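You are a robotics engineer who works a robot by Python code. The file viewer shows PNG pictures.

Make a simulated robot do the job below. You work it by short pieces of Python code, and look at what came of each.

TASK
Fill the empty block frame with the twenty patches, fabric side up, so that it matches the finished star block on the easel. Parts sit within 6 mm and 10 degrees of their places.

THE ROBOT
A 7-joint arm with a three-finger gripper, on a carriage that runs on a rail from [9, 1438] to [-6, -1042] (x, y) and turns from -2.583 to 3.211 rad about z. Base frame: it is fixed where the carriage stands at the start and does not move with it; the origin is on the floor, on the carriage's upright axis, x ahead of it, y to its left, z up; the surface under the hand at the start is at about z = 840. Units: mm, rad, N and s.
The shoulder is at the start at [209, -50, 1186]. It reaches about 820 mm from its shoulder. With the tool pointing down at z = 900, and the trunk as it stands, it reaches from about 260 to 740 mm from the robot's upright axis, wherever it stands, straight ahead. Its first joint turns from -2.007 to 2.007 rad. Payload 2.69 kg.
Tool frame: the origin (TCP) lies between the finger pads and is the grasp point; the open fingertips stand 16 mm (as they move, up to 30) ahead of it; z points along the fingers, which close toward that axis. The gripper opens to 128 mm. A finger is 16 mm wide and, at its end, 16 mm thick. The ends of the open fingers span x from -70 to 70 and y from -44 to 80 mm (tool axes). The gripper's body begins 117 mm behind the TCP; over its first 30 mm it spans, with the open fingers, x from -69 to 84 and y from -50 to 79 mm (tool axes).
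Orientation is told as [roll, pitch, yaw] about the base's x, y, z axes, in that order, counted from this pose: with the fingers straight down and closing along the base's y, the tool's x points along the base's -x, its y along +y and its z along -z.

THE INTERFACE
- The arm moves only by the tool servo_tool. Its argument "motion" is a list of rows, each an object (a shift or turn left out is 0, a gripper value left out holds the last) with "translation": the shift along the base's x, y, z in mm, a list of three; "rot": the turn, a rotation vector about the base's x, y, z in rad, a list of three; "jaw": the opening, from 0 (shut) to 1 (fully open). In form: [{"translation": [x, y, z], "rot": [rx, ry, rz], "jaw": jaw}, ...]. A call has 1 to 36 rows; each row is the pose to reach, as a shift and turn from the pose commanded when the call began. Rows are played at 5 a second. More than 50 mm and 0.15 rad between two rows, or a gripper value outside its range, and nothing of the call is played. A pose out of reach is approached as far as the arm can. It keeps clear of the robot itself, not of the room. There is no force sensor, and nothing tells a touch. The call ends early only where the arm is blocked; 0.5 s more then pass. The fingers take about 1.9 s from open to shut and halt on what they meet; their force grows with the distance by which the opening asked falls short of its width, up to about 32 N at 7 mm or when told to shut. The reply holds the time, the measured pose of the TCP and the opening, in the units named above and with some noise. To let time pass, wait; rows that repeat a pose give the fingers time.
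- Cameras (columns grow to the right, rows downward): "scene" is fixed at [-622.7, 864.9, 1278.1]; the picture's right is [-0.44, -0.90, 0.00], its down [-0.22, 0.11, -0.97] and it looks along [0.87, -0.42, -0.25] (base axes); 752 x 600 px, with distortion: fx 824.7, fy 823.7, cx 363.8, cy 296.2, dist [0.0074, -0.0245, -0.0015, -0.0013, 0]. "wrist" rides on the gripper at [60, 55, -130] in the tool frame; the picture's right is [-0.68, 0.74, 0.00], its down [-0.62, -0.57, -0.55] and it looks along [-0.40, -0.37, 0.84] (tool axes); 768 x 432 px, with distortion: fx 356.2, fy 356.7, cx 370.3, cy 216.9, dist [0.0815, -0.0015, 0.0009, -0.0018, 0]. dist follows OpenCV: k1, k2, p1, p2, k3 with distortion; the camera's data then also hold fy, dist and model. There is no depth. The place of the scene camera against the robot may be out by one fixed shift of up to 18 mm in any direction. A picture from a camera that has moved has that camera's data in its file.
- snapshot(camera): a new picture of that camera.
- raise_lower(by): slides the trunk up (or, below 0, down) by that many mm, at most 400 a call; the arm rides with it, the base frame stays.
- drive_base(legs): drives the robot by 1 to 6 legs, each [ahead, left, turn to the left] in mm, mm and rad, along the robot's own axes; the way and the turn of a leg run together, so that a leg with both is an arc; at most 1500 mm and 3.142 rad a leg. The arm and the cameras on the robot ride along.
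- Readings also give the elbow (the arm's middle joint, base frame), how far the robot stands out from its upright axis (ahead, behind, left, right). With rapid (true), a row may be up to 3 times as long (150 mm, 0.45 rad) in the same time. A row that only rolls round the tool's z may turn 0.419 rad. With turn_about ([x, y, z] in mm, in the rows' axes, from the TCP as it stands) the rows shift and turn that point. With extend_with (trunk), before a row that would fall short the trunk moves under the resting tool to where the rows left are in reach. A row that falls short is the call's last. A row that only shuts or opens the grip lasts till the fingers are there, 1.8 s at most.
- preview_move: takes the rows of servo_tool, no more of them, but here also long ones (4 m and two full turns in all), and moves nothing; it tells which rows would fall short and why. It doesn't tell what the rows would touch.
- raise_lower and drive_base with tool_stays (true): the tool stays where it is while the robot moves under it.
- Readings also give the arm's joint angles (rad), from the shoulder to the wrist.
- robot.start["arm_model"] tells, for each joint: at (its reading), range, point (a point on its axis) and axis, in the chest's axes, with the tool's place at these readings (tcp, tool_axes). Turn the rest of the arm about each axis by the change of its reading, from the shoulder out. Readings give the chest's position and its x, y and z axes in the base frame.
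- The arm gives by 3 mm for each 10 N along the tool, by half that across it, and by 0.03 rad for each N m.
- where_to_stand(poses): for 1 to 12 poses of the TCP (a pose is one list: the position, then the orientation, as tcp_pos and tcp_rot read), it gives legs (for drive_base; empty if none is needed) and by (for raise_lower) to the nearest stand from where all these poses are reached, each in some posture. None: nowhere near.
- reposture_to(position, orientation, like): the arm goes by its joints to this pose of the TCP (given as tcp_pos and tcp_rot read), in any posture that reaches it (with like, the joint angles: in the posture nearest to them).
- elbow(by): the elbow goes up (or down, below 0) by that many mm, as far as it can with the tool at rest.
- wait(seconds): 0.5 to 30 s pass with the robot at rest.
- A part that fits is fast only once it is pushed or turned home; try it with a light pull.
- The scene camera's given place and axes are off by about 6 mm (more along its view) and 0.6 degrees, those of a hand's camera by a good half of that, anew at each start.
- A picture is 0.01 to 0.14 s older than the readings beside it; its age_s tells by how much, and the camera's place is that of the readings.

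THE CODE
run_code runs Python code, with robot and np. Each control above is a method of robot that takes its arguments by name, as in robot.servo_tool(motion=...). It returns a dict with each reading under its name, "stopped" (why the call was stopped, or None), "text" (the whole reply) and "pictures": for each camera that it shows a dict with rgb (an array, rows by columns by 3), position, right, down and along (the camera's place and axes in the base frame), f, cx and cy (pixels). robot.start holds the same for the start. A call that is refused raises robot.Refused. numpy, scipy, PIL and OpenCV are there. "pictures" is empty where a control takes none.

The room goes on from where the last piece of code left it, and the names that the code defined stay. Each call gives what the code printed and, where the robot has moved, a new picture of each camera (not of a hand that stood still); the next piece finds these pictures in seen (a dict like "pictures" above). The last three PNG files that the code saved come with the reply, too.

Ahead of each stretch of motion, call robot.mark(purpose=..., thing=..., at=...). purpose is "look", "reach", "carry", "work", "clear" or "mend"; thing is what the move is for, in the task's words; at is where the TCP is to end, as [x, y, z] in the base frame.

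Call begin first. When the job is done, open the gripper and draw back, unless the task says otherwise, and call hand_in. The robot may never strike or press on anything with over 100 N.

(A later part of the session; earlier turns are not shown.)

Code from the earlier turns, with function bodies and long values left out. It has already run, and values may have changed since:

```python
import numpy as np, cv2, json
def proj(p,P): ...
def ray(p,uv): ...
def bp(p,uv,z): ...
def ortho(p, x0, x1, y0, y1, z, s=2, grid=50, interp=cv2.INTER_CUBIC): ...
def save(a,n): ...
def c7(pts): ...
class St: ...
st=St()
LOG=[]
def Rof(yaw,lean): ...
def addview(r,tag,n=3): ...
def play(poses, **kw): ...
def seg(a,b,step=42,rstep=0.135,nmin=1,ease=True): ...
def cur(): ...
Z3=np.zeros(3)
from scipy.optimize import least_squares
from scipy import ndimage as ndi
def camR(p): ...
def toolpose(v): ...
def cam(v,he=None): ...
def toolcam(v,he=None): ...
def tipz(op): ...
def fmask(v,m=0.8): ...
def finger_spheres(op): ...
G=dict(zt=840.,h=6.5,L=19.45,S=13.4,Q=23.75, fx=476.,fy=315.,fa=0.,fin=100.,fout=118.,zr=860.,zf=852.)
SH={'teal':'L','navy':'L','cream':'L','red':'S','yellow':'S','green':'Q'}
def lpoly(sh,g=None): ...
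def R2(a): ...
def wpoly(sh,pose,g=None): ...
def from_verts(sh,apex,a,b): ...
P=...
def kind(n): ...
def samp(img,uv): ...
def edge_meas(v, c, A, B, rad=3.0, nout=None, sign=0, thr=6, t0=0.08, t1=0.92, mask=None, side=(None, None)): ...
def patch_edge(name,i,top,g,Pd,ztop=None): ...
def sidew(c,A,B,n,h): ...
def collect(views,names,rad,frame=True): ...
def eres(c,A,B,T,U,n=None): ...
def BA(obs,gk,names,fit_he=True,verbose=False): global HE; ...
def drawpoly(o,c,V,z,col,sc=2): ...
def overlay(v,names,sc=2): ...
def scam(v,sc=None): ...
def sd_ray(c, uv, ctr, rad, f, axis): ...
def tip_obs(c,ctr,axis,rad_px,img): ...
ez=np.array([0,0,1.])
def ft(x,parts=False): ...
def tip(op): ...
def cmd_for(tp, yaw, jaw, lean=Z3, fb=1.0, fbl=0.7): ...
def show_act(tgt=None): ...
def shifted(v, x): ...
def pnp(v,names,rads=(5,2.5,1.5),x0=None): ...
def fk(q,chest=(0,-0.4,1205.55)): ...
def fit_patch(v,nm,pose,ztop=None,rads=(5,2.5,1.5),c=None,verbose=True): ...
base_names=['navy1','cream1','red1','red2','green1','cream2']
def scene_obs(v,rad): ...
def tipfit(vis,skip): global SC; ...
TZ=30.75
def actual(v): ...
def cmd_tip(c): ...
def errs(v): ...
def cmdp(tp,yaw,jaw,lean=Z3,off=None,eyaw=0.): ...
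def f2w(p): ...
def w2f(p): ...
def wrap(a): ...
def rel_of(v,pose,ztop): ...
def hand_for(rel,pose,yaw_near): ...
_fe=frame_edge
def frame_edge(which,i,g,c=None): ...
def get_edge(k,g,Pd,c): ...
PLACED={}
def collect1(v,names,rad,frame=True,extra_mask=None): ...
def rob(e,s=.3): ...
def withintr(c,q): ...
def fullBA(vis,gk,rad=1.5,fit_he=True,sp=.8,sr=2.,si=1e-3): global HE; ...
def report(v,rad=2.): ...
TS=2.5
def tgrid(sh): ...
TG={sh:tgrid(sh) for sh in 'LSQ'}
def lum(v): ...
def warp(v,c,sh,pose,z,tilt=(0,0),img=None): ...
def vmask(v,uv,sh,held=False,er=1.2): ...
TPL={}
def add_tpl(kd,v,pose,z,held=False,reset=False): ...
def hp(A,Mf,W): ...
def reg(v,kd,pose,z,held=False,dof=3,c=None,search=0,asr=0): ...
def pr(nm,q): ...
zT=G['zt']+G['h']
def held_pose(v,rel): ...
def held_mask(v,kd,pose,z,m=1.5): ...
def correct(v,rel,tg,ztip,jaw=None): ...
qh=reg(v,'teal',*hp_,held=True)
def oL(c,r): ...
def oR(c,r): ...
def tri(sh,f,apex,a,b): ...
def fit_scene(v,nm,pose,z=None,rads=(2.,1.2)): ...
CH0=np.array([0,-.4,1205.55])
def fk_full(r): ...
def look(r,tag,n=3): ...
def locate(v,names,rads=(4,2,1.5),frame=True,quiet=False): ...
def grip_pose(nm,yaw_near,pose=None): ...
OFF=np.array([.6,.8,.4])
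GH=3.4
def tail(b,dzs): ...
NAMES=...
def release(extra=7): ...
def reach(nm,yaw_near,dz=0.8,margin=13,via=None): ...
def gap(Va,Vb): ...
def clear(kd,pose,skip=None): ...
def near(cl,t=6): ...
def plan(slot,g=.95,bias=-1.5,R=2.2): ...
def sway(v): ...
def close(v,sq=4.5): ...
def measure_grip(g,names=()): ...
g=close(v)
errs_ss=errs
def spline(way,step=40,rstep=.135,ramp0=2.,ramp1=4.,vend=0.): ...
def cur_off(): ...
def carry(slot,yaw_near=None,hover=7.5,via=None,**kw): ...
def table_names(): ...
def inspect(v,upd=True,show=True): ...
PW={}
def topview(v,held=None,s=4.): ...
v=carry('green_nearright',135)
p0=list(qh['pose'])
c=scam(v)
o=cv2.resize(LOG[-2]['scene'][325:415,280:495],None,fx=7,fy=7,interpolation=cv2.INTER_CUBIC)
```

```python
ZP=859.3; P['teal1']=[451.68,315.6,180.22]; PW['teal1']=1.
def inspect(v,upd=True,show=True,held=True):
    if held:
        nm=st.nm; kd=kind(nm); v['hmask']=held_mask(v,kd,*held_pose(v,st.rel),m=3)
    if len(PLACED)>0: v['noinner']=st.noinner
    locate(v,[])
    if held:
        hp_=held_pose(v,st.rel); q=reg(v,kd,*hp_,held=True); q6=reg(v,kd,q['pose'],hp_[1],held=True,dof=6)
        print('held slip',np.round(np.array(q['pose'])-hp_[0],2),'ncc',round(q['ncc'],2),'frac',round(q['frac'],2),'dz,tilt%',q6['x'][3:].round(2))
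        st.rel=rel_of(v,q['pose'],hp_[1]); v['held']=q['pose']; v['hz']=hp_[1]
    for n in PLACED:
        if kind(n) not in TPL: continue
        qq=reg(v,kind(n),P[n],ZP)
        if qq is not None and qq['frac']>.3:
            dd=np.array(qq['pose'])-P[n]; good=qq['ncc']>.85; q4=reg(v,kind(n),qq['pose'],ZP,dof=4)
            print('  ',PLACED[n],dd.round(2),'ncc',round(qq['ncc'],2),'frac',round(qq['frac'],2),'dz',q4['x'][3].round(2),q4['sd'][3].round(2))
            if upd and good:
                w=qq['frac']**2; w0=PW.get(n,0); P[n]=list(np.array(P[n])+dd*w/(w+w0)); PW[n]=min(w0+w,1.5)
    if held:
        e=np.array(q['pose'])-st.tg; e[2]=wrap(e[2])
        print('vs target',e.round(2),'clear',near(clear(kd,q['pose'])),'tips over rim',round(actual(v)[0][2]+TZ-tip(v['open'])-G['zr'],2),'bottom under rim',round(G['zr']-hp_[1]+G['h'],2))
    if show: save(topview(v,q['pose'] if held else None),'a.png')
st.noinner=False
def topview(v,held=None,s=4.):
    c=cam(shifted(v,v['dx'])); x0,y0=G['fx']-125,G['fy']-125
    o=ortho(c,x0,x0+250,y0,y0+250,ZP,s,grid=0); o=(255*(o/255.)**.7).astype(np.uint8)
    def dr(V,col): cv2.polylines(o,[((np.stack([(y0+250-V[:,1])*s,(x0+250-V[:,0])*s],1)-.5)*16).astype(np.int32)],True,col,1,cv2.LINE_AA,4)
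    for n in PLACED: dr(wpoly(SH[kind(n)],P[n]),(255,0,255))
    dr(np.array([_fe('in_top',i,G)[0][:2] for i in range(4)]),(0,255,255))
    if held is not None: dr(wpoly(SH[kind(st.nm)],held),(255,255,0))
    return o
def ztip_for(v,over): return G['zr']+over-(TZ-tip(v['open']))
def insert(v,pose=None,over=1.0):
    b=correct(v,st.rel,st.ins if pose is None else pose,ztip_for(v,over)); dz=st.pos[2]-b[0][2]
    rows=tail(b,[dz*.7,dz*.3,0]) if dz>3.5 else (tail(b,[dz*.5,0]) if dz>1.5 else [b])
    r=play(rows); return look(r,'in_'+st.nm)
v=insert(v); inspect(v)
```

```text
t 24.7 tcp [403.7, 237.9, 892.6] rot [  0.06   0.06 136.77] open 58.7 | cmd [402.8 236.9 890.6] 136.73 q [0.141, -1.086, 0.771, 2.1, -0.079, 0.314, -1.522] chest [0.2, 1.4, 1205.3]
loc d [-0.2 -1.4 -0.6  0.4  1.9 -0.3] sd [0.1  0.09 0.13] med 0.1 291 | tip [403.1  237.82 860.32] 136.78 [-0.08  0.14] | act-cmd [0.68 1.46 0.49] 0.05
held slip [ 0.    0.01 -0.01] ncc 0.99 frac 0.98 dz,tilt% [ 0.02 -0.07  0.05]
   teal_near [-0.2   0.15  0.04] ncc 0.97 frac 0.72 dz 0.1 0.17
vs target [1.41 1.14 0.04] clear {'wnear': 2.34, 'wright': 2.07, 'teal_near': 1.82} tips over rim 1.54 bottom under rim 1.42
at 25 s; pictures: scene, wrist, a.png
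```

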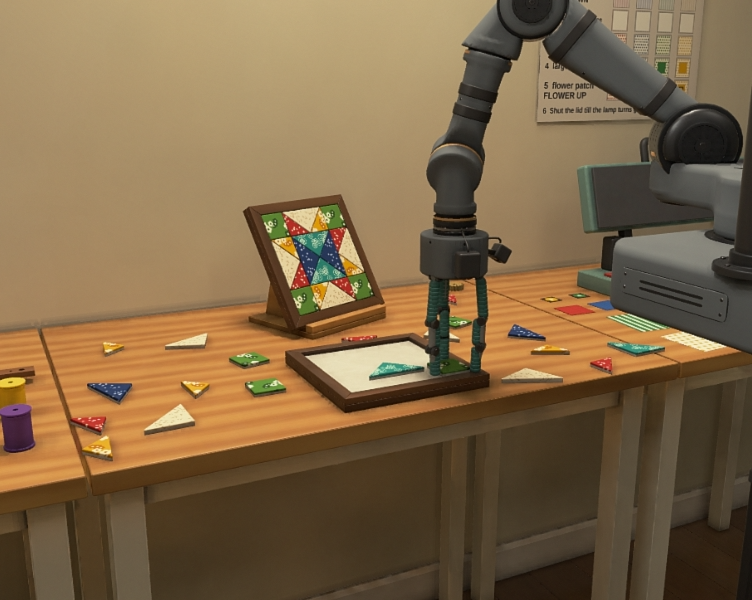

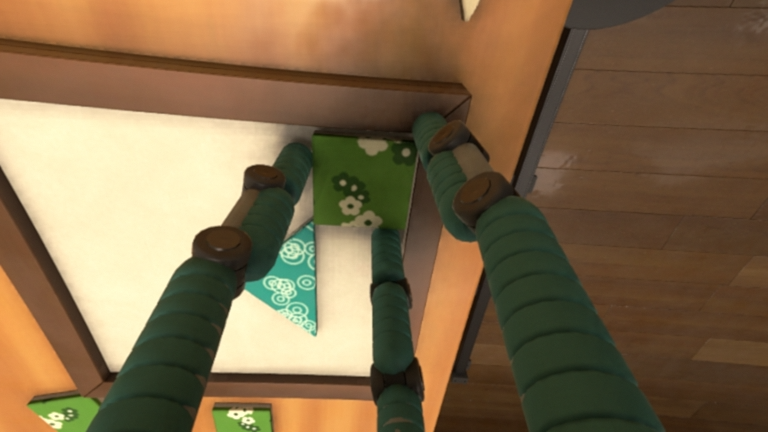

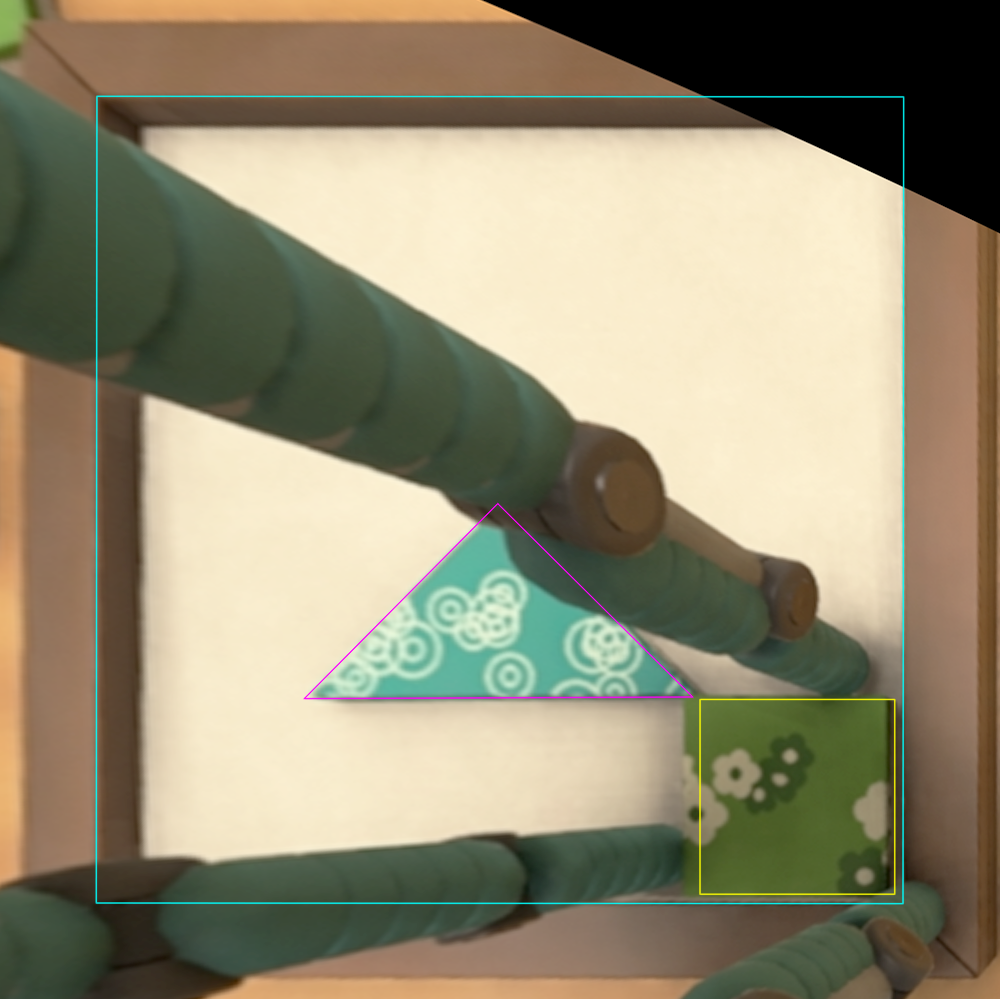

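```python
v=insert(v,st.tg,over=.9); inspect(v,show=False)
```

```text
t 25.3 tcp [402.0, 237.0, 891.7] rot [  0.17   0.06 136.77] open 58.7 | cmd [401.4 235.7 889.9] 136.69 q [0.143, -1.089, 0.771, 2.105, -0.079, 0.312, -1.518] chest [0.1, 1.3, 1205.3]
loc d [-0.2 -1.2 -0.2  1.4  1.   0.9] sd [0.11 0.09 0.14] med 0.11 284 | tip [401.66 236.59 860.19] 136.8 [-0.13  0.17] | act-cmd [0.65 1.36 1.  ] 0.11
held slip [ 0.   -0.    0.01] ncc 0.99 frac 0.98 dz,tilt% [ 0.04 -0.18 -0.11]
   teal_near [-0.13  0.09  0.04] ncc 0.97 frac 0.71 dz 0.12 0.16
vs target [-0.03 -0.09  0.07] clear {'wnear': 0.89, 'wright': 0.83, 'teal_near': 3.06} tips over rim 1.41 bottom under rim 1.56
at 25 s; pictures: scene, wrist
```

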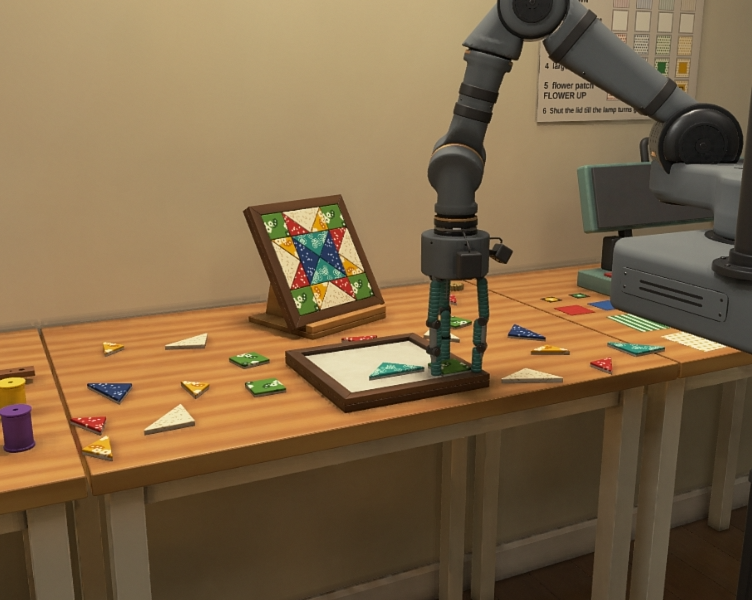

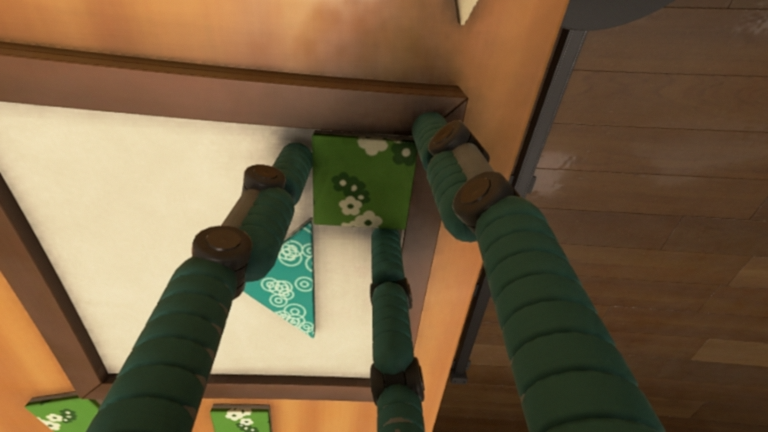

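```python
def drop(v,extra=7):
    nm=st.nm; kd=kind(nm); r=release(extra); w=look(r,'rel_'+nm); p0=list(v['held'])
    w['hmask']=held_mask(w,kd,p0,ZP,m=3); w['noinner']=st.noinner; locate(w,[]); w['hmask']=None
    q=reg(w,kd,p0,ZP,search=3); q6=reg(w,kd,q['pose'],ZP,dof=6)
    print('landed shift',(np.array(q['pose'])-p0).round(2),'ncc',round(q['ncc'],2),'frac',round(q['frac'],2),'| 6dof',(q6['x'][:3]-p0).round(2),'dz,tilt%',q6['x'][3:].round(2),'ncc',round(q6['ncc'],3))
    P[nm]=q['pose']; PW[nm]=q['frac']**2; print('clear',near(clear(kd,q['pose']))); PLACED[nm]=st.slot
    w['hmask']=held_mask(w,kd,p0,ZP,m=3); save(topview(w),'a.png'); w['ok']=q['ncc']>.85 and abs(q6['x'][3])<1. and np.abs(q6['x'][4:]).max()<3
    return w
w=drop(v)
```

```text
t 25.8 tcp [400.6, 236.5, 891.5] rot [  0.34   0.11 136.65] open 65.1 | cmd [401.4 235.7 889.9] 136.69 q [0.143, -1.089, 0.773, 2.107, -0.075, 0.311, -1.522] chest [-0.0, 1.2, 1205.2]
loc d [ 0.1 -0.8 -0.1  1.8  0.8  0.5] sd [0.1  0.1  0.13] med 0.11 289 | tip [400.86 235.47 859.56] 136.77 [-0.21  0.28] | act-cmd [-0.15  0.24  0.37] 0.09
landed shift [-0.09 -0.25  0.49] ncc 0.99 frac 0.98 | 6dof [-0.1   0.    0.44] dz,tilt% [-0.47  0.59 -0.09] ncc 0.986
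clear {'wnear': 0.59, 'wright': 0.37, 'teal_near': 3.08}
at 26 s; pictures: scene, wrist, a.png
```

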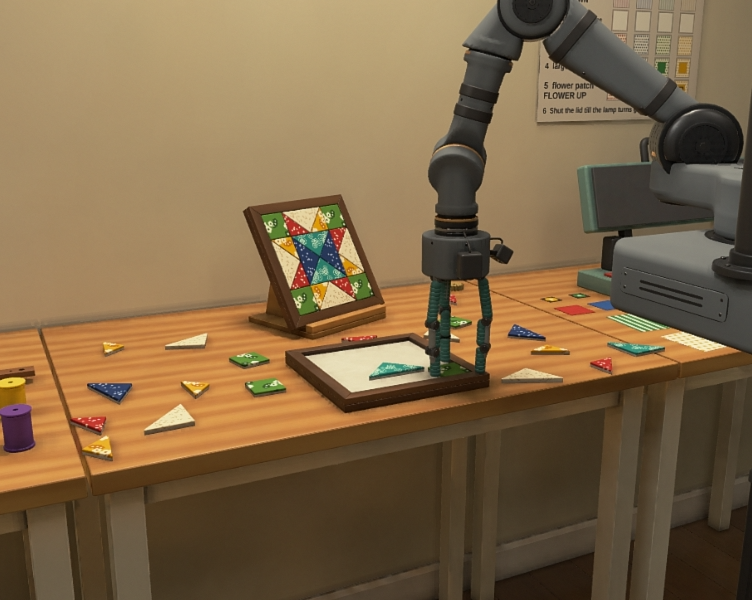

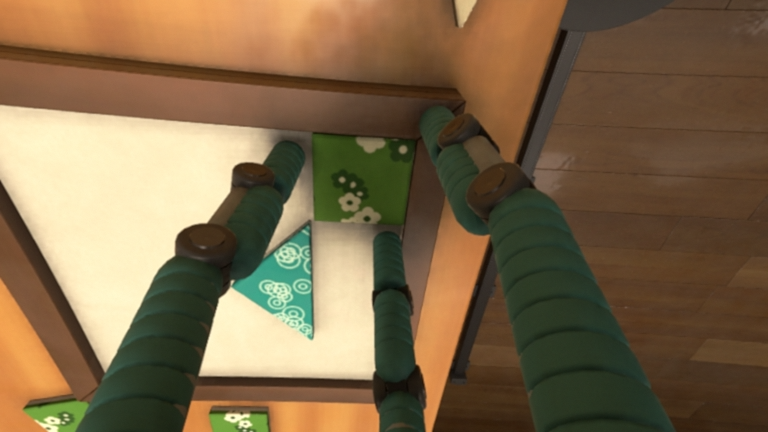

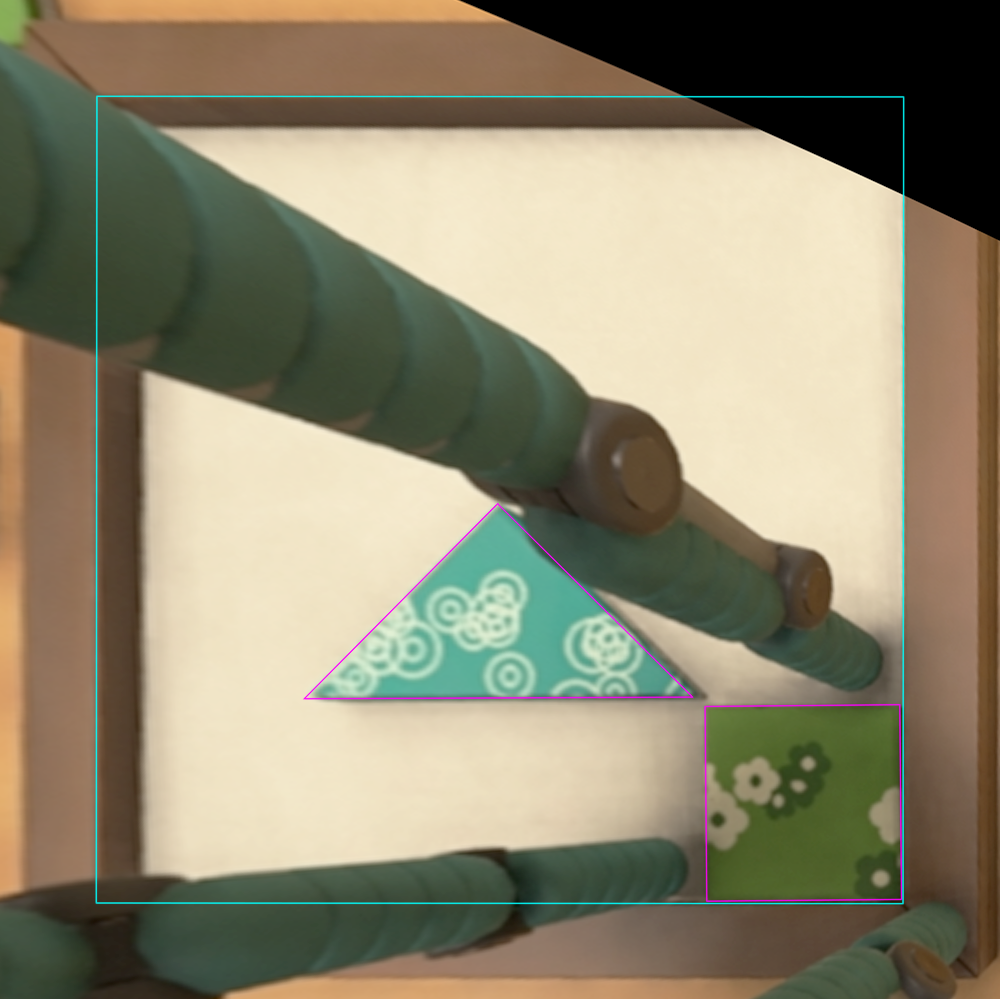

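```python
GH=4.1; OVER=2.1
def reach(nm,yaw_near,dz=0.6,margin=14,via=None,rise=14):
    c,yaw,w=grip_pose(nm,yaw_near); j=(w+margin)/128; ztip=G['zt']+GH+dz-(TZ-tip(w))
    b=cmdp(np.r_[c,ztip],yaw,j); a=cur(); st.nm=nm
    robot.mark(purpose='reach',thing=NAMES[kind(nm)],at=[float(x) for x in b[0]])
    d=b[0][:2]-a[0][:2]; D=np.linalg.norm(d); u=np.r_[d/D,0]; zc=G['zr']+TZ+30; dy=yaw-a[1]
    way=[a,(a[0]+[0,0,rise],a[1],Z3,a[3]),(np.r_[a[0][:2],zc]+u*min(40,D*.25),a[1]+dy*.15,Z3,j)]
    if via is not None: way.append((np.r_[via,zc],a[1]+dy*.5,Z3,j))
    way+=[(np.r_[b[0][:2],zc-8]-u*min(30,D*.2),yaw-dy*.06,Z3,j),(b[0]+[0,0,18],yaw,Z3,j),b]
    rows=spline(way,ramp1=5.)
    rows=[(p,y,l,(a[3] if p[2]<a[0][2]+9 and i<4 else j)) for i,(p,y,l,_) in enumerate(rows)]
    r=play(rows); return look(r,'at_'+nm)
def closeup(v,nm,p,z=None):
    o=cv2.resize((255*(v['rgb']/255.)**.7).astype(np.uint8),None,fx=4,fy=4,interpolation=cv2.INTER_CUBIC); drawpoly(o,cam(shifted(v,v['dx'])),wpoly(SH[kind(nm)],p),zT if z is None else z,(255,0,255),4); save(o[200:1200,1000:2000],'a.png')
w=LOG[2]; add_tpl('red',w,P['red1'],zT,reset=True)
v=reach('red3',137)
locate(v,['cream2'])
p=fit_patch(shifted(v,v['dx']),'red3',P['red3']); pr('tex',reg(v,'red',p,zT,search=2)); closeup(v,'red3',p)
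```

```text
t 28.5 tcp [356.3, -19.9, 873.7] rot [  0.06   0.   137.4 ] open 41.8 | cmd [356.6 -19.4 873.1] 137.24 q [1.054, -1.545, 0.663, 2.436, -0.026, 0.049, -1.904] chest [-0.5, 1.1, 1180.4]
loc d [ 0.9 -1.3 -0.4 -1.8  0.6 -1.4] sd [0.22 0.32 0.25] med 0.15 112 | tip [357.43 -19.33 842.66] 137.28 [-0.15  0.03] | act-cmd [1.25 0.6  0.35] 0.04
red3 [ 357.07  -19.24 -130.03] med 0.54 [(0, 22), (0, 24), (1, 30), (2, 21)]
tex (array([ 356.28,  -18.18, -130.37]), 'ncc', np.float64(0.93), 'frac', np.float64(0.83), 'sd', array([0.06, 0.05, 0.24]))
at 29 s; pictures: scene, wrist, a.png
```

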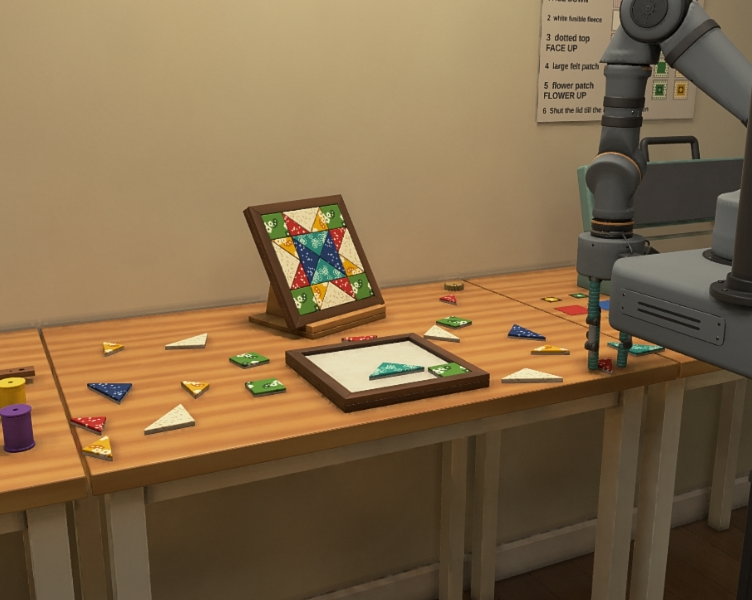

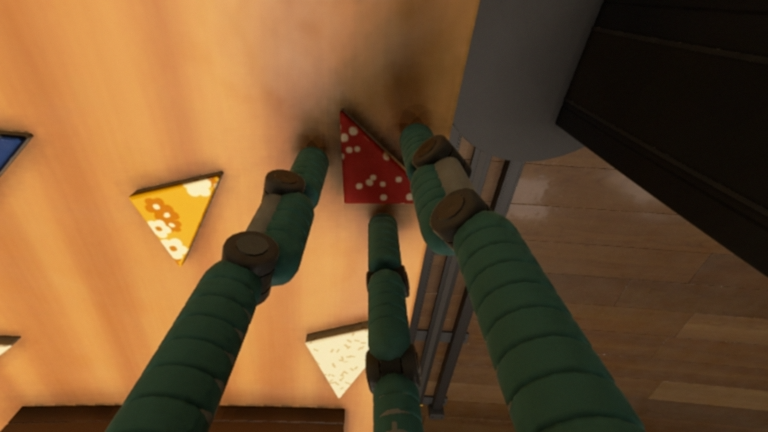

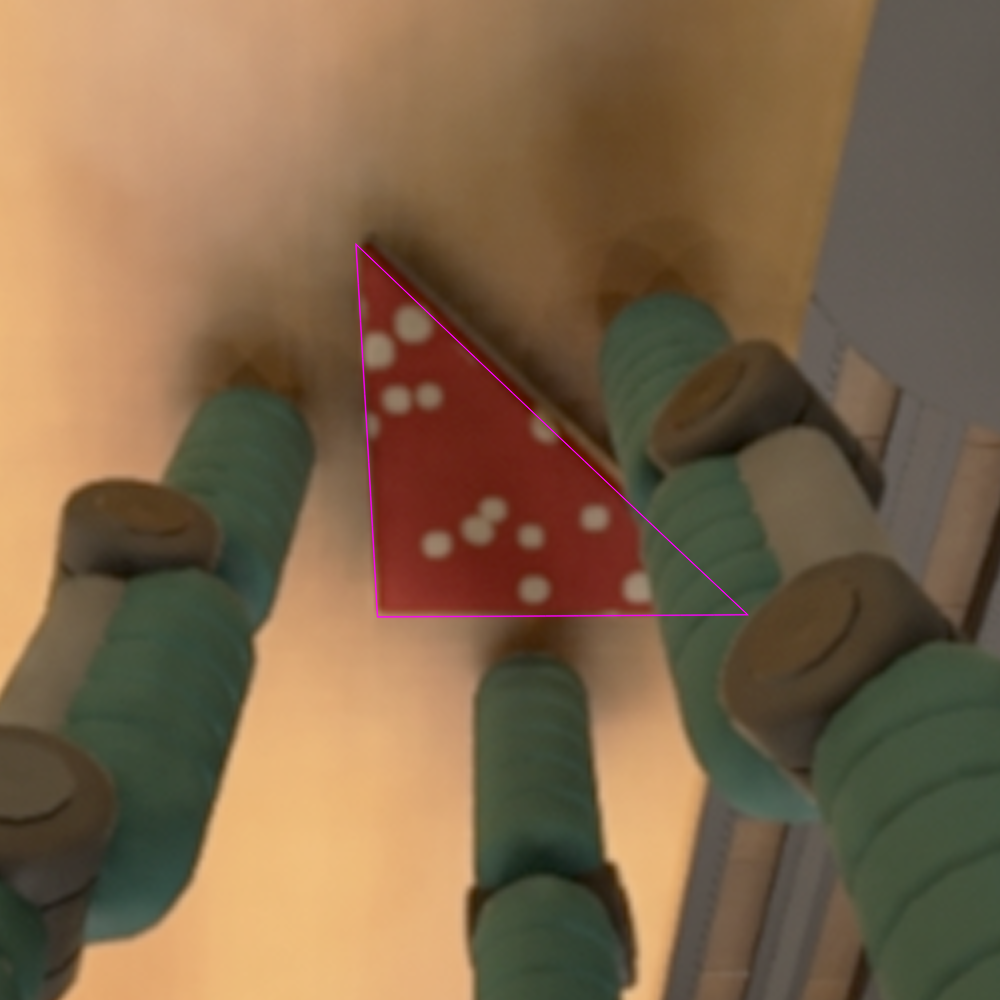

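```python
def sil_offsets(v,kd,pose,z,held=False,wmax=.2,rad=3.):
    # outward offsets (mm) of silhouette edges against the pose; rows (edge, along, offset, px per mm)
    c=cam(shifted(v,v['dx'])); nm=kd+'0'; out=[]; M=fmask(v,1.2).copy()
    if not held and v.get('hmask') is not None: M|=v['hmask']
    for i in range(len(lpoly(SH[kd]))):
        A,B,n=patch_edge(nm,i,True,G,{nm:pose},z); w=sidew(c,A,B,n,G['h'])
        if w>wmax and not (w>3.5 and kd in('cream','yellow')): continue
        T,U=edge_meas(v,c,A,B,rad,n,0 if w<=wmax else -1,thr=3,mask=M,t0=.08,t1=.92)
        if len(T)<8: continue
        X=bp(c,U,z); d=(X-A)@n; m=(A+B)/2; sc=np.linalg.norm(np.diff(proj(c,np.array([m,m+n])),axis=0))
        out.append((i,(X-m)@(B-A)/np.linalg.norm(B-A),d,sc))
    return out
def tie(kd,items,apply=True):
    V=lpoly(SH[kd]); rows=[];rhs=[];wt=[]
    for v,pose,z,held in items:
        q=reg(v,kd,pose,z,held=held,search=2)
        if q is None or q['ncc']<.8 or q['frac']<.4: continue
        so=sil_offsets(v,kd,q['pose'],z,held); print(' ',v['tag'],round(q['ncc'],2),[(i,len(d),float(np.median(d).round(2)),float(round(sc,1))) for i,t,d,sc in so])
        for i,t,d,sc in so:
            A,B=V[i],V[(i+1)%len(V)]; e=(B-A)/np.linalg.norm(B-A); n=np.array([e[1],-e[0]]); X=(A+B)/2+t[:,None]*e
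            rows.append(np.c_[np.tile(n,(len(t),1)),np.radians(X[:,0]*n[1]-X[:,1]*n[0]),np.ones(len(t))]); rhs.append(d); wt.append(np.full(len(t),sc))
    A=np.vstack(rows);b=np.concatenate(rhs);w=np.concatenate(wt)
    so=least_squares(lambda x:np.r_[(A@x-b)*w,x[3]*4],np.zeros(4),loss='soft_l1',f_scale=.2); print(kd,'offset',so.x.round(2),'med',np.median(np.abs(so.fun)).round(2))
    if apply:
        T,M=TPL[kd]; X,d=TG[SH[kd]]; Y=(X@R2(so.x[2]).T+so.x[:2]-X[0,0])*TS
        TPL[kd]=(ndi.map_coordinates(T,[Y[...,0],Y[...,1]],order=1),(ndi.map_coordinates(M.astype(float),[Y[...,0],Y[...,1]],order=1)>.999)&(d>1.))
    return so.x
q=reg(v,'red',p,zT,search=2); old=TPL['red']; add_tpl('red',v,q['pose'],zT,reset=True); add_tpl('red',LOG[3],reg(LOG[3],'red',P['red1'],zT,search=2)['pose'],zT)
tie('red',[(LOG[i],P['red1'],zT,False) for i in (2,3,4,7,8,9)]+[(v,q['pose'],zT,False)])
tags=[w['tag'] for w in LOG]; print(tags)
tie('teal',[(LOG[2],[494.4,109.8,-121.3],zT,False),(LOG[4],[446,134.7,-127.3],zT,False),(LOG[5],[446,134.7,-127.3],zT,False),(LOG[7],[450.4,315.1,179.7],871.35,True),(LOG[12],P['teal1'],ZP,False),(LOG[15],P['teal1'],ZP,False)],apply=False)
tie('green',[(LOG[10],[511.6,-86.7,-105],zT,False),(LOG[11],[511.6,-85.1,-106.8],zT,True),(LOG[12],LOG[12]['held'],LOG[12]['hz'],True),(LOG[13],LOG[13]['held'],LOG[13]['hz'],True)],apply=False)
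q=reg(v,'red',p,zT,search=2); pr('red3',q); closeup(v,'red3',q['pose'])
```

```text
pre_teal1 0.94 [(0, 19, -0.06, 1.6), (1, 18, -0.09, 1.2)]
  at_teal1 0.95 [(0, 22, -0.21, 2.0), (1, 22, -0.27, 1.5)]
  pre_teal1b 0.95 [(1, 18, 0.21, 1.6)]
  hover_teal1 0.94 [(0, 35, -0.4, 1.2)]
  down_teal1 0.95 [(0, 37, -0.38, 1.2)]
  down2_teal1 0.95 [(0, 37, -0.38, 1.2)]
  at_red3 1.0 [(1, 30, 0.61, 2.1), (2, 21, -1.54, 1.6)]
red offset [ 0.23  1.1   0.05 -0.59] med 0.35
['start', 'way1', 'pre_teal1', 'at_teal1', 'pre_teal1b', 'at_teal1b', 'grip_teal1', 'hover_teal1', 'down_teal1', 'down2_teal1', 'at_green1', 'grip_green1', 'hover_green1', 'in_green1', 'in_green1', 'rel_green1', 'at_red3']
  pre_teal1 0.99 [(1, 40, -0.06, 1.8), (2, 27, 0.2, 1.4)]
  pre_teal1b 0.99 [(1, 43, -0.01, 1.9), (2, 30, 0.12, 1.5)]
  at_teal1b 1.0 [(1, 46, -0.02, 2.1), (2, 32, 0.01, 1.6)]
  hover_teal1 0.98 [(1, 28, 0.02, 2.2), (2, 16, -0.04, 1.6)]
  hover_green1 0.97 [(2, 26, -0.27, 1.2)]
  rel_green1 0.97 [(2, 31, -0.36, 1.3)]
teal offset [ 0.07  0.    0.09 -0.  ] med 0.24
  at_green1 1.0 [(0, 29, -0.02, 2.0), (1, 30, 0.14, 1.5), (2, 29, -0.01, 2.0)]
  grip_green1 0.99 [(0, 17, 0.14, 2.1), (1, 19, 0.18, 1.5), (2, 22, 0.03, 2.0)]
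  hover_green1 0.99 [(0, 17, 0.23, 2.1), (1, 18, 0.04, 1.5), (2, 22, -0.03, 2.0)]
  in_green1 0.99 [(0, 17, 0.25, 2.1), (1, 18, -0.04, 1.5), (2, 22, 0.91, 2.0)]
green offset [ 0.04 -0.   -0.17  0.09] med 0.19
red3 (array([ 356.97,  -19.06, -130.32]), 'ncc', np.float64(1.0), 'frac', np.float64(0.81), 'sd', array([0.  , 0.  , 0.01]))
at 29 s; pictures: a.png
```

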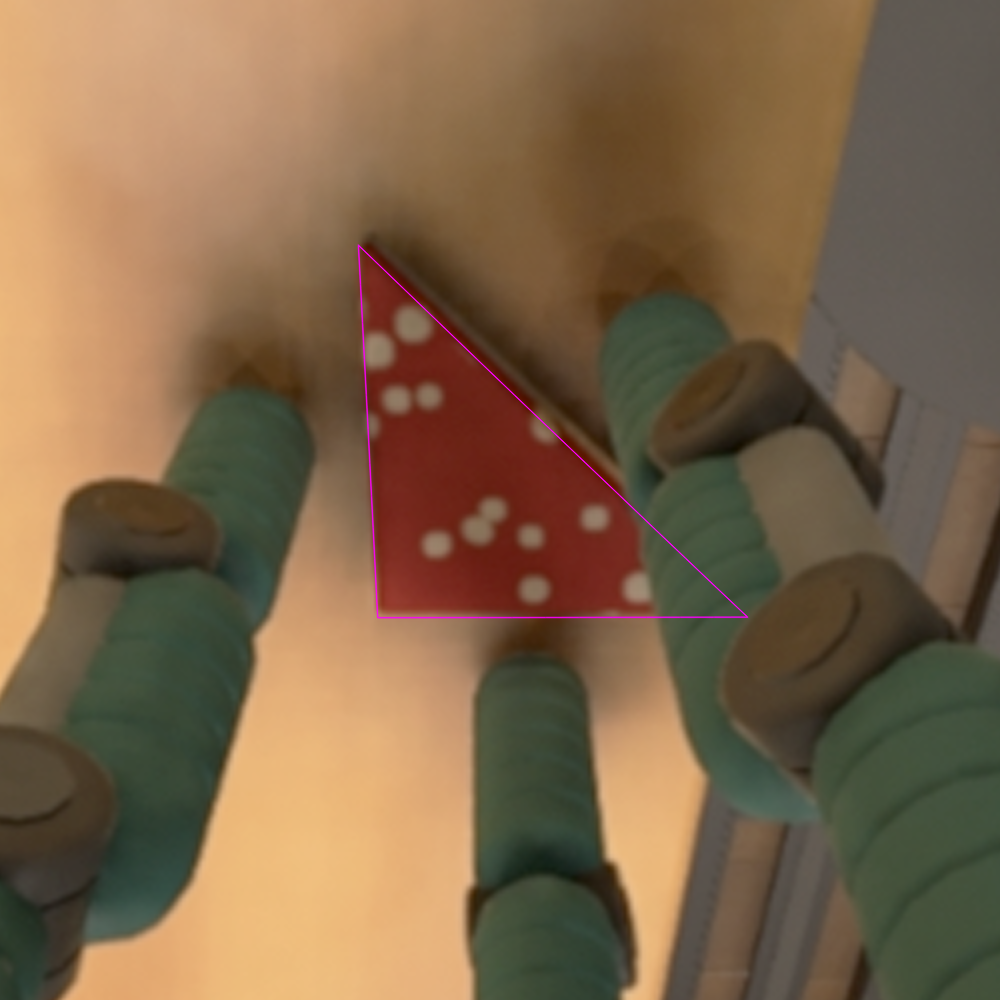

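```python
def rect(v,kd,pose,z,s=8,ext=38,draw=True):
    c=cam(shifted(v,v['dx'])); a=(np.arange(2*ext*s)+.5)/s-ext; X=np.stack(np.meshgrid(-a,-a,indexing='ij'),-1); W=X@R2(pose[2]).T+np.array(pose[:2])
    uv=proj(c,np.dstack([W,np.full(W.shape[:2],z)]).reshape(-1,3)).reshape(X.shape).astype(np.float32)
    o=cv2.remap(v['rgb'],uv[...,0],uv[...,1],cv2.INTER_CUBIC); o=(255*(o/255.)**.6).astype(np.uint8)
    if draw:
        V=lpoly(SH[kd])
        for i in range(len(V)):
            A,B=V[i],V[(i+1)%len(V)]
            for t in np.arange(0,1,.1):
                pts=np.array([A+(B-A)*t,A+(B-A)*(t+.04)]); cv2.polylines(o,[((np.stack([(ext-pts[:,1])*s,(ext-pts[:,0])*s],1)-.5)*16).astype(np.int32)],False,(0,255,255),1,cv2.LINE_AA,4)
    return o
ims=[rect(v,'red',q['pose'],zT)[150:520]]
for i in (2,3,4,8): ims.append(rect(LOG[i],'red',reg(LOG[i],'red',P['red1'],zT,search=2)['pose'],zT)[150:520])
ims.append(rect(LOG[1],'red',reg(LOG[1],'red',P['red2'],zT,search=2)['pose'],zT)[150:520])
save(np.vstack([np.hstack(ims[0:2]),np.hstack(ims[2:4]),np.hstack(ims[4:6])]),'a.png')
pr('4',reg(v,'red',q['pose'],zT,dof=4))
for i in (2,3,4,8): pr('4',reg(LOG[i],'red',P['red1'],zT,dof=4,search=2))
```

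```text
4 (array([ 356.97,  -19.07, -130.32,    0.03]), 'ncc', np.float64(1.0), 'frac', np.float64(0.81), 'sd', array([0.  , 0.02, 0.01, 0.04]))
4 (array([648.02, 275.82, -11.57,  -0.6 ]), 'ncc', np.float64(0.96), 'frac', np.float64(0.92), 'sd', array([0.43, 0.77, 0.18, 0.63]))
4 (array([647.84, 275.37, -11.69,   0.07]), 'ncc', np.float64(0.97), 'frac', np.float64(0.92), 'sd', array([0.37, 0.66, 0.15, 0.43]))
4 (array([648.4 , 275.63, -11.53,  -0.43]), 'ncc', np.float64(0.96), 'frac', np.float64(0.92), 'sd', array([0.55, 0.62, 0.16, 0.51]))
4 (array([648.39, 274.55, -11.61,  -0.29]), 'ncc', np.float64(0.96), 'frac', np.float64(0.92), 'sd', array([0.66, 0.06, 0.18, 0.44]))
at 29 s; pictures: a.png
```

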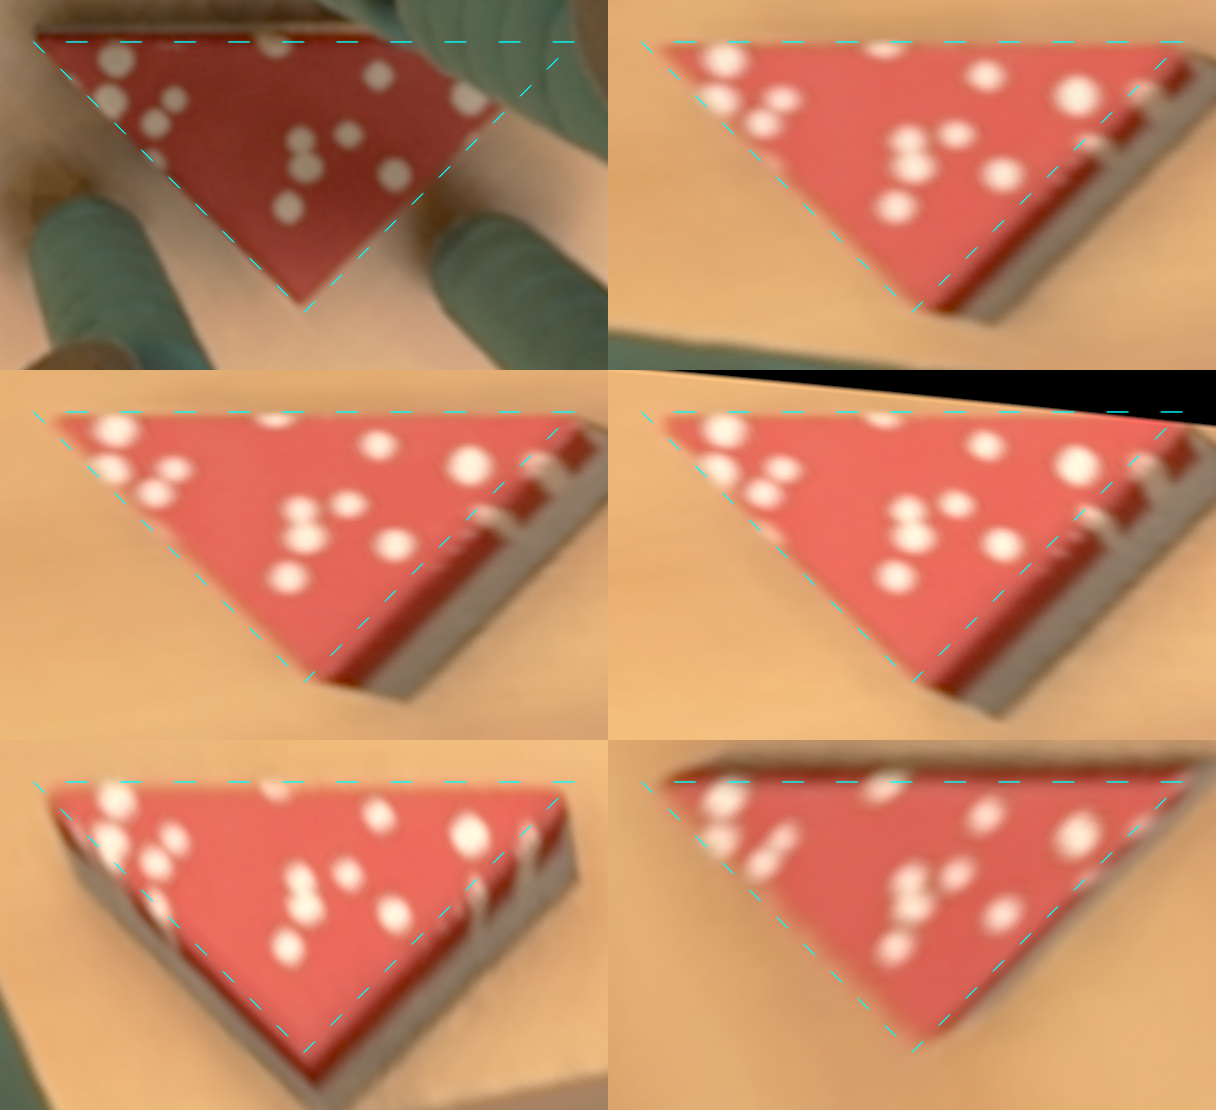

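```python
def outline_obs(v,kd,pose,z,held=False,rad=2.5):
    # rows: edge index, kind(0 far silhouette, 1 near bottom), along, offset in the top plane, tan(view), px/mm
    c=cam(shifted(v,v['dx'])); nm=kd+'0'; out=[]; M=fmask(v,1.2).copy()
    if not held and v.get('hmask') is not None: M|=v['hmask']
    vv=dict(v); y=(v['rgb'].astype(np.float32)@np.array([.299,.587,.114],np.float32)); vv['rgb']=np.dstack([y]*3)
    for i in range(len(lpoly(SH[kd]))):
        A,B,n=patch_edge(nm,i,True,G,{nm:pose},z); tn=((A-c['position'])@n)/(c['position'][2]-z)
        if tn>.03: A2,B2,ty,sg=A-ez*.5,B-ez*.5,0,(-1 if kd in('cream',) else 0)
        elif tn<-.2: A2,B2,ty,sg=A-ez*HT,B-ez*HT,1,1
        else: continue
        T,U=edge_meas(vv,c,A2,B2,rad,n,sg,thr=5,mask=M,t0=.08,t1=.92)
        if len(T)<8: continue
        X=bp(c,U,z); d=(X-A)@n; m=(A+B)/2; sc=np.linalg.norm(np.diff(proj(c,np.array([m,m+n])),axis=0))
        out.append((i,ty,(X-m)@(B-A)/np.linalg.norm(B-A)*1.,d,tn,sc))
    return out
HT=7.8; zX=G['zt']+HT
def tie(kd,items,apply=True,free=False,bev=1.,quiet=False):
    V=lpoly(SH[kd]); R=[]
    for v,pose,z,held in items:
        q=reg(v,kd,pose,z,held=held,search=2)
        if q is None or q['ncc']<.8 or q['frac']<.35: continue
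        so=outline_obs(v,kd,q['pose'],z,held); L=[]
        for i,ty,t,d,tn,sc in so:
            A,B=V[i],V[(i+1)%len(V)]; e=(B-A)/np.linalg.norm(B-A); n=np.array([e[1],-e[0]]); X=(A+B)/2+t[:,None]*e
            ph=np.arctan(tn); fb=-(1-(1-np.sin(ph))/np.cos(ph)) if ty==0 else 0; fh=-tn if ty==1 else 0
            R.append((v['tag'],i,ty,tn,np.c_[np.tile(n,(len(t),1)),np.radians(X[:,0]*n[1]-X[:,1]*n[0]),np.ones(len(t)),np.full(len(t),fb),np.full(len(t),fh)],d,sc))
    A=np.vstack([r[4] for r in R]);b=np.concatenate([r[5] for r in R]);w=np.concatenate([np.full(len(r[5]),r[6]) for r in R])
    x0=np.array([0,0,0,0,bev,HB]); pw=np.array([0,0,.5,.5,1,1]) if free else np.array([0,0,.5,10,50,50])
    so=least_squares(lambda x:np.r_[rob((A@x-b)*w,.2),(x-x0)*pw],x0); print(kd,'dx,dy,da,dsize,bevel,h',so.x.round(2),'med',np.median(np.abs(so.fun)/1.5).round(2))
    if not quiet: print('   ',[(r[0][:9],r[1],r[2],float(round(r[3],2)),float(np.median(r[5]-r[4]@so.x).round(2))) for r in R])
    if apply:
        T,M=TPL[kd]; X,d=TG[SH[kd]]; Y=(X@R2(so.x[2]).T+so.x[:2]-X[0,0])*TS
        TPL[kd]=(ndi.map_coordinates(T,[Y[...,0],Y[...,1]],order=1),(ndi.map_coordinates(M.astype(float),[Y[...,0],Y[...,1]],order=1)>.999)&(d>1.))
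    return so.x
HB=7.8
def toplane(v,pose,z0,z1):
    c=cam(shifted(v,v['dx'])); p=np.r_[pose[:2],z0]; p=c['position']+(p-c['position'])*(z1-c['position'][2])/(z0-c['position'][2]); return [p[0],p[1],pose[2]]
add_tpl('teal',LOG[5],toplane(LOG[5],[445.96,134.75,-127.34],zT,zX),zX,reset=True)
add_tpl('teal',LOG[15],reg(LOG[15],'teal',P['teal1'],ZP)['pose'],ZP,held=True)
add_tpl('green',LOG[10],toplane(LOG[10],[511.6,-86.66,-105.02],zT,zX),zX,reset=True)
add_tpl('red',v,toplane(v,q['pose'],zT,zX),zX,reset=True); add_tpl('red',LOG[3],reg(LOG[3],'red',P['red1'],zX,search=2)['pose'],zX)
add_tpl('cream',LOG[2],toplane(LOG[2],P['cream1'],zT,zX),zX,reset=True)
I={'red':[(LOG[i],P['red1'],zX,False) for i in (2,3,4,7,8,9)]+[(v,q['pose'],zX,False)],
   'teal':[(LOG[2],[494.4,109.8,-121.3],zX,False),(LOG[4],[446,134.7,-127.3],zX,False),(LOG[5],[446,134.7,-127.3],zX,False),(LOG[7],[450.4,315.1,179.7],871.95,True),(LOG[12],P['teal1'],ZP,False),(LOG[15],P['teal1'],ZP,True)],
   'green':[(LOG[10],[511.6,-86.7,-105],zX,False),(LOG[11],[511.6,-85.1,-106.8],zX,True),(LOG[12],LOG[12]['held'],LOG[12]['hz']+.6,True)],
   'cream':[(LOG[i],P['cream1'],zX,False) for i in (1,2,3,4)]+[(LOG[i],P['cream2'],zX,False) for i in (1,2,3,4,5,6)]}
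for kd in I: tie(kd,I[kd],apply=False,free=True)
for i in (1,2,3,4): pr(i,reg(LOG[i],'cream',P['cream1'],zX,search=2))
for i in (1,2,3,4,5,6,16): pr(i,reg(LOG[i],'cream',P['cream2'],zX,search=2))
for i in (2,3,4,7,8,9): pr(i,reg(LOG[i],'red',P['red1'],zX,search=2))
```

```text
red dx,dy,da,dsize,bevel,h [ 0.05  0.16  0.03 -0.14  0.98  7.95] med 0.15
    [('pre_teal1', 0, 0, 0.46, 0.11), ('pre_teal1', 1, 0, 0.73, -0.17), ('pre_teal1', 2, 1, -1.15, 0.16), ('at_teal1', 0, 0, 0.6, 0.03), ('at_teal1', 1, 0, 0.92, -0.29), ('at_teal1', 2, 1, -1.46, -0.05), ('pre_teal1', 0, 0, 0.87, 0.1), ('pre_teal1', 1, 0, 0.52, -0.03), ('pre_teal1', 2, 1, -1.48, -0.02), ('hover_tea', 0, 0, 1.41, 0.09), ('hover_tea', 1, 1, -0.6, 0.07), ('hover_tea', 2, 1, -1.13, 0.04), ('down_teal', 0, 0, 1.5, 0.09), ('down_teal', 1, 1, -0.63, 0.05), ('down_teal', 2, 1, -1.21, -0.02), ('down2_tea', 0, 0, 1.5, 0.1), ('down2_tea', 1, 1, -0.63, 0.09), ('down2_tea', 2, 1, -1.2, -0.01), ('at_red3', 0, 1, -0.27, -0.96), ('at_red3', 1, 0, 0.09, 0.12), ('at_red3', 2, 0, 0.6, 0.01)]
teal dx,dy,da,dsize,bevel,h [-0.72 -0.34  0.03 -0.19  1.51  7.7 ] med 0.26
    [('pre_teal1', 1, 0, 0.08, -0.07), ('pre_teal1', 2, 0, 0.51, 0.15), ('pre_teal1', 0, 1, -0.2, 0.15), ('pre_teal1', 1, 0, 0.11, 0.08), ('pre_teal1', 2, 0, 0.57, 0.11), ('at_teal1b', 0, 1, -0.22, -0.12), ('at_teal1b', 1, 0, 0.11, 0.06), ('at_teal1b', 2, 0, 0.64, 0.0), ('hover_tea', 1, 0, 0.11, -0.1), ('hover_tea', 2, 0, 0.64, -0.0), ('hover_gre', 2, 0, 0.97, 0.06), ('rel_green', 1, 1, -0.38, 0.0), ('rel_green', 2, 0, 1.03, -0.03)]
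green dx,dy,da,dsize,bevel,h [ 0.02  0.43 -0.14  0.08  1.11  7.83] med 0.17
    [('at_green1', 0, 0, 0.16, -0.07), ('at_green1', 1, 0, 0.69, 0.0), ('at_green1', 2, 0, 0.15, -0.03), ('at_green1', 3, 1, -0.38, -0.01), ('grip_gree', 0, 0, 0.15, 0.03), ('grip_gree', 1, 0, 0.7, 0.09), ('grip_gree', 2, 0, 0.17, 0.1), ('hover_gre', 0, 0, 0.14, 0.16), ('hover_gre', 1, 0, 0.69, 0.0), ('hover_gre', 2, 0, 0.17, -0.01)]
cream dx,dy,da,dsize,bevel,h [-0.34  0.55 -0.12  0.2   1.55  7.36] med 0.1
    [('way1', 0, 1, -0.38, 0.16), ('way1', 1, 0, 0.73, -0.09), ('way1', 2, 0, 0.04, -0.13), ('pre_teal1', 0, 1, -0.43, -0.05), ('pre_teal1', 1, 0, 0.83, -0.06), ('pre_teal1', 2, 0, 0.13, -0.01), ('at_teal1', 0, 1, -0.55, -0.04), ('at_teal1', 1, 0, 1.06, -0.1), ('at_teal1', 2, 0, 0.16, 0.0), ('pre_teal1', 0, 1, -0.37, -0.03), ('way1', 0, 0, 0.52, -0.02), ('way1', 1, 1, -0.41, -0.09), ('pre_teal1', 0, 0, 0.98, 0.18), ('pre_teal1', 1, 1, -0.59, -0.02), ('at_teal1', 0, 0, 1.23, 0.23), ('at_teal1', 1, 1, -0.75, -0.04), ('pre_teal1', 0, 0, 0.73, -0.04), ('pre_teal1', 1, 1, -0.42, 0.08), ('at_teal1b', 0, 0, 0.84, 0.01), ('at_teal1b', 1, 1, -0.47, 0.04), ('grip_teal', 0, 0, 0.85, 0.03), ('grip_teal', 1, 1, -0.48, 0.04), ('grip_teal', 2, 1, -0.29, 0.11)]
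1 (array([619.86, 134.2 , -92.18]), 'ncc', np.float64(0.92), 'frac', np.float64(0.98), 'sd', array([0.04, 0.03, 0.07]))
2 (array([619.82, 134.09, -92.12]), 'ncc', np.float64(1.0), 'frac', np.float64(0.98), 'sd', array([0., 0., 0.]))
3 (array([619.76, 134.11, -92.12]), 'ncc', np.float64(1.0), 'frac', np.float64(0.91), 'sd', array([0.01, 0.01, 0.02]))
4 (array([619.96, 134.1 , -92.1 ]), 'ncc', np.float64(1.0), 'frac', np.float64(0.44), 'sd', array([0.01, 0.02, 0.04]))
1 (array([365.88, 119.31, 156.82]), 'ncc', np.float64(0.99), 'frac', np.float64(0.76), 'sd', array([0.02, 0.02, 0.04]))
2 (array([365.85, 119.04, 156.82]), 'ncc', np.float64(0.99), 'frac', np.float64(0.67), 'sd', array([0.02, 0.02, 0.06]))
3 (array([365.97, 119.09, 156.85]), 'ncc', np.float64(0.99), 'frac', np.float64(0.79), 'sd', array([0.01, 0.01, 0.04]))
4 (array([365.73, 119.07, 156.87]), 'ncc', np.float64(0.98), 'frac', np.float64(0.74), 'sd', array([0.02, 0.02, 0.06]))
5 (array([365.77, 119.07, 156.84]), 'ncc', np.float64(0.98), 'frac', np.float64(0.73), 'sd', array([0.02, 0.02, 0.06]))
6 (array([365.78, 119.07, 156.85]), 'ncc', np.float64(0.98), 'frac', np.float64(0.88), 'sd', array([0.02, 0.02, 0.05]))
16 (array([365.68, 119.13, 156.61]), 'ncc', np.float64(0.94), 'frac', np.float64(0.68), 'sd', array([0.04, 0.04, 0.09]))
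2 (array([647.24, 274.36, -11.55]), 'ncc', np.float64(0.95), 'frac', np.float64(0.95), 'sd', array([0.04, 0.05, 0.17]))
3 (array([647.4 , 274.54, -11.66]), 'ncc', np.float64(0.96), 'frac', np.float64(0.95), 'sd', array([0.04, 0.05, 0.14]))
4 (array([647.31, 274.36, -11.52]), 'ncc', np.float64(0.96), 'frac', np.float64(0.95), 'sd', array([0.04, 0.05, 0.15]))
7 (array([647.13, 274.45, -11.6 ]), 'ncc', np.float64(0.96), 'frac', np.float64(0.95), 'sd', array([0.05, 0.04, 0.19]))
8 (array([647.08, 274.44, -11.63]), 'ncc', np.float64(0.96), 'frac', np.float64(0.95), 'sd', array([0.05, 0.04, 0.18]))
9 (array([647.09, 274.42, -11.63]), 'ncc', np.float64(0.96), 'frac', np.float64(0.95), 'sd', array([0.05, 0.04, 0.18]))
at 29 s; pictures: none, as the robot has not moved
```

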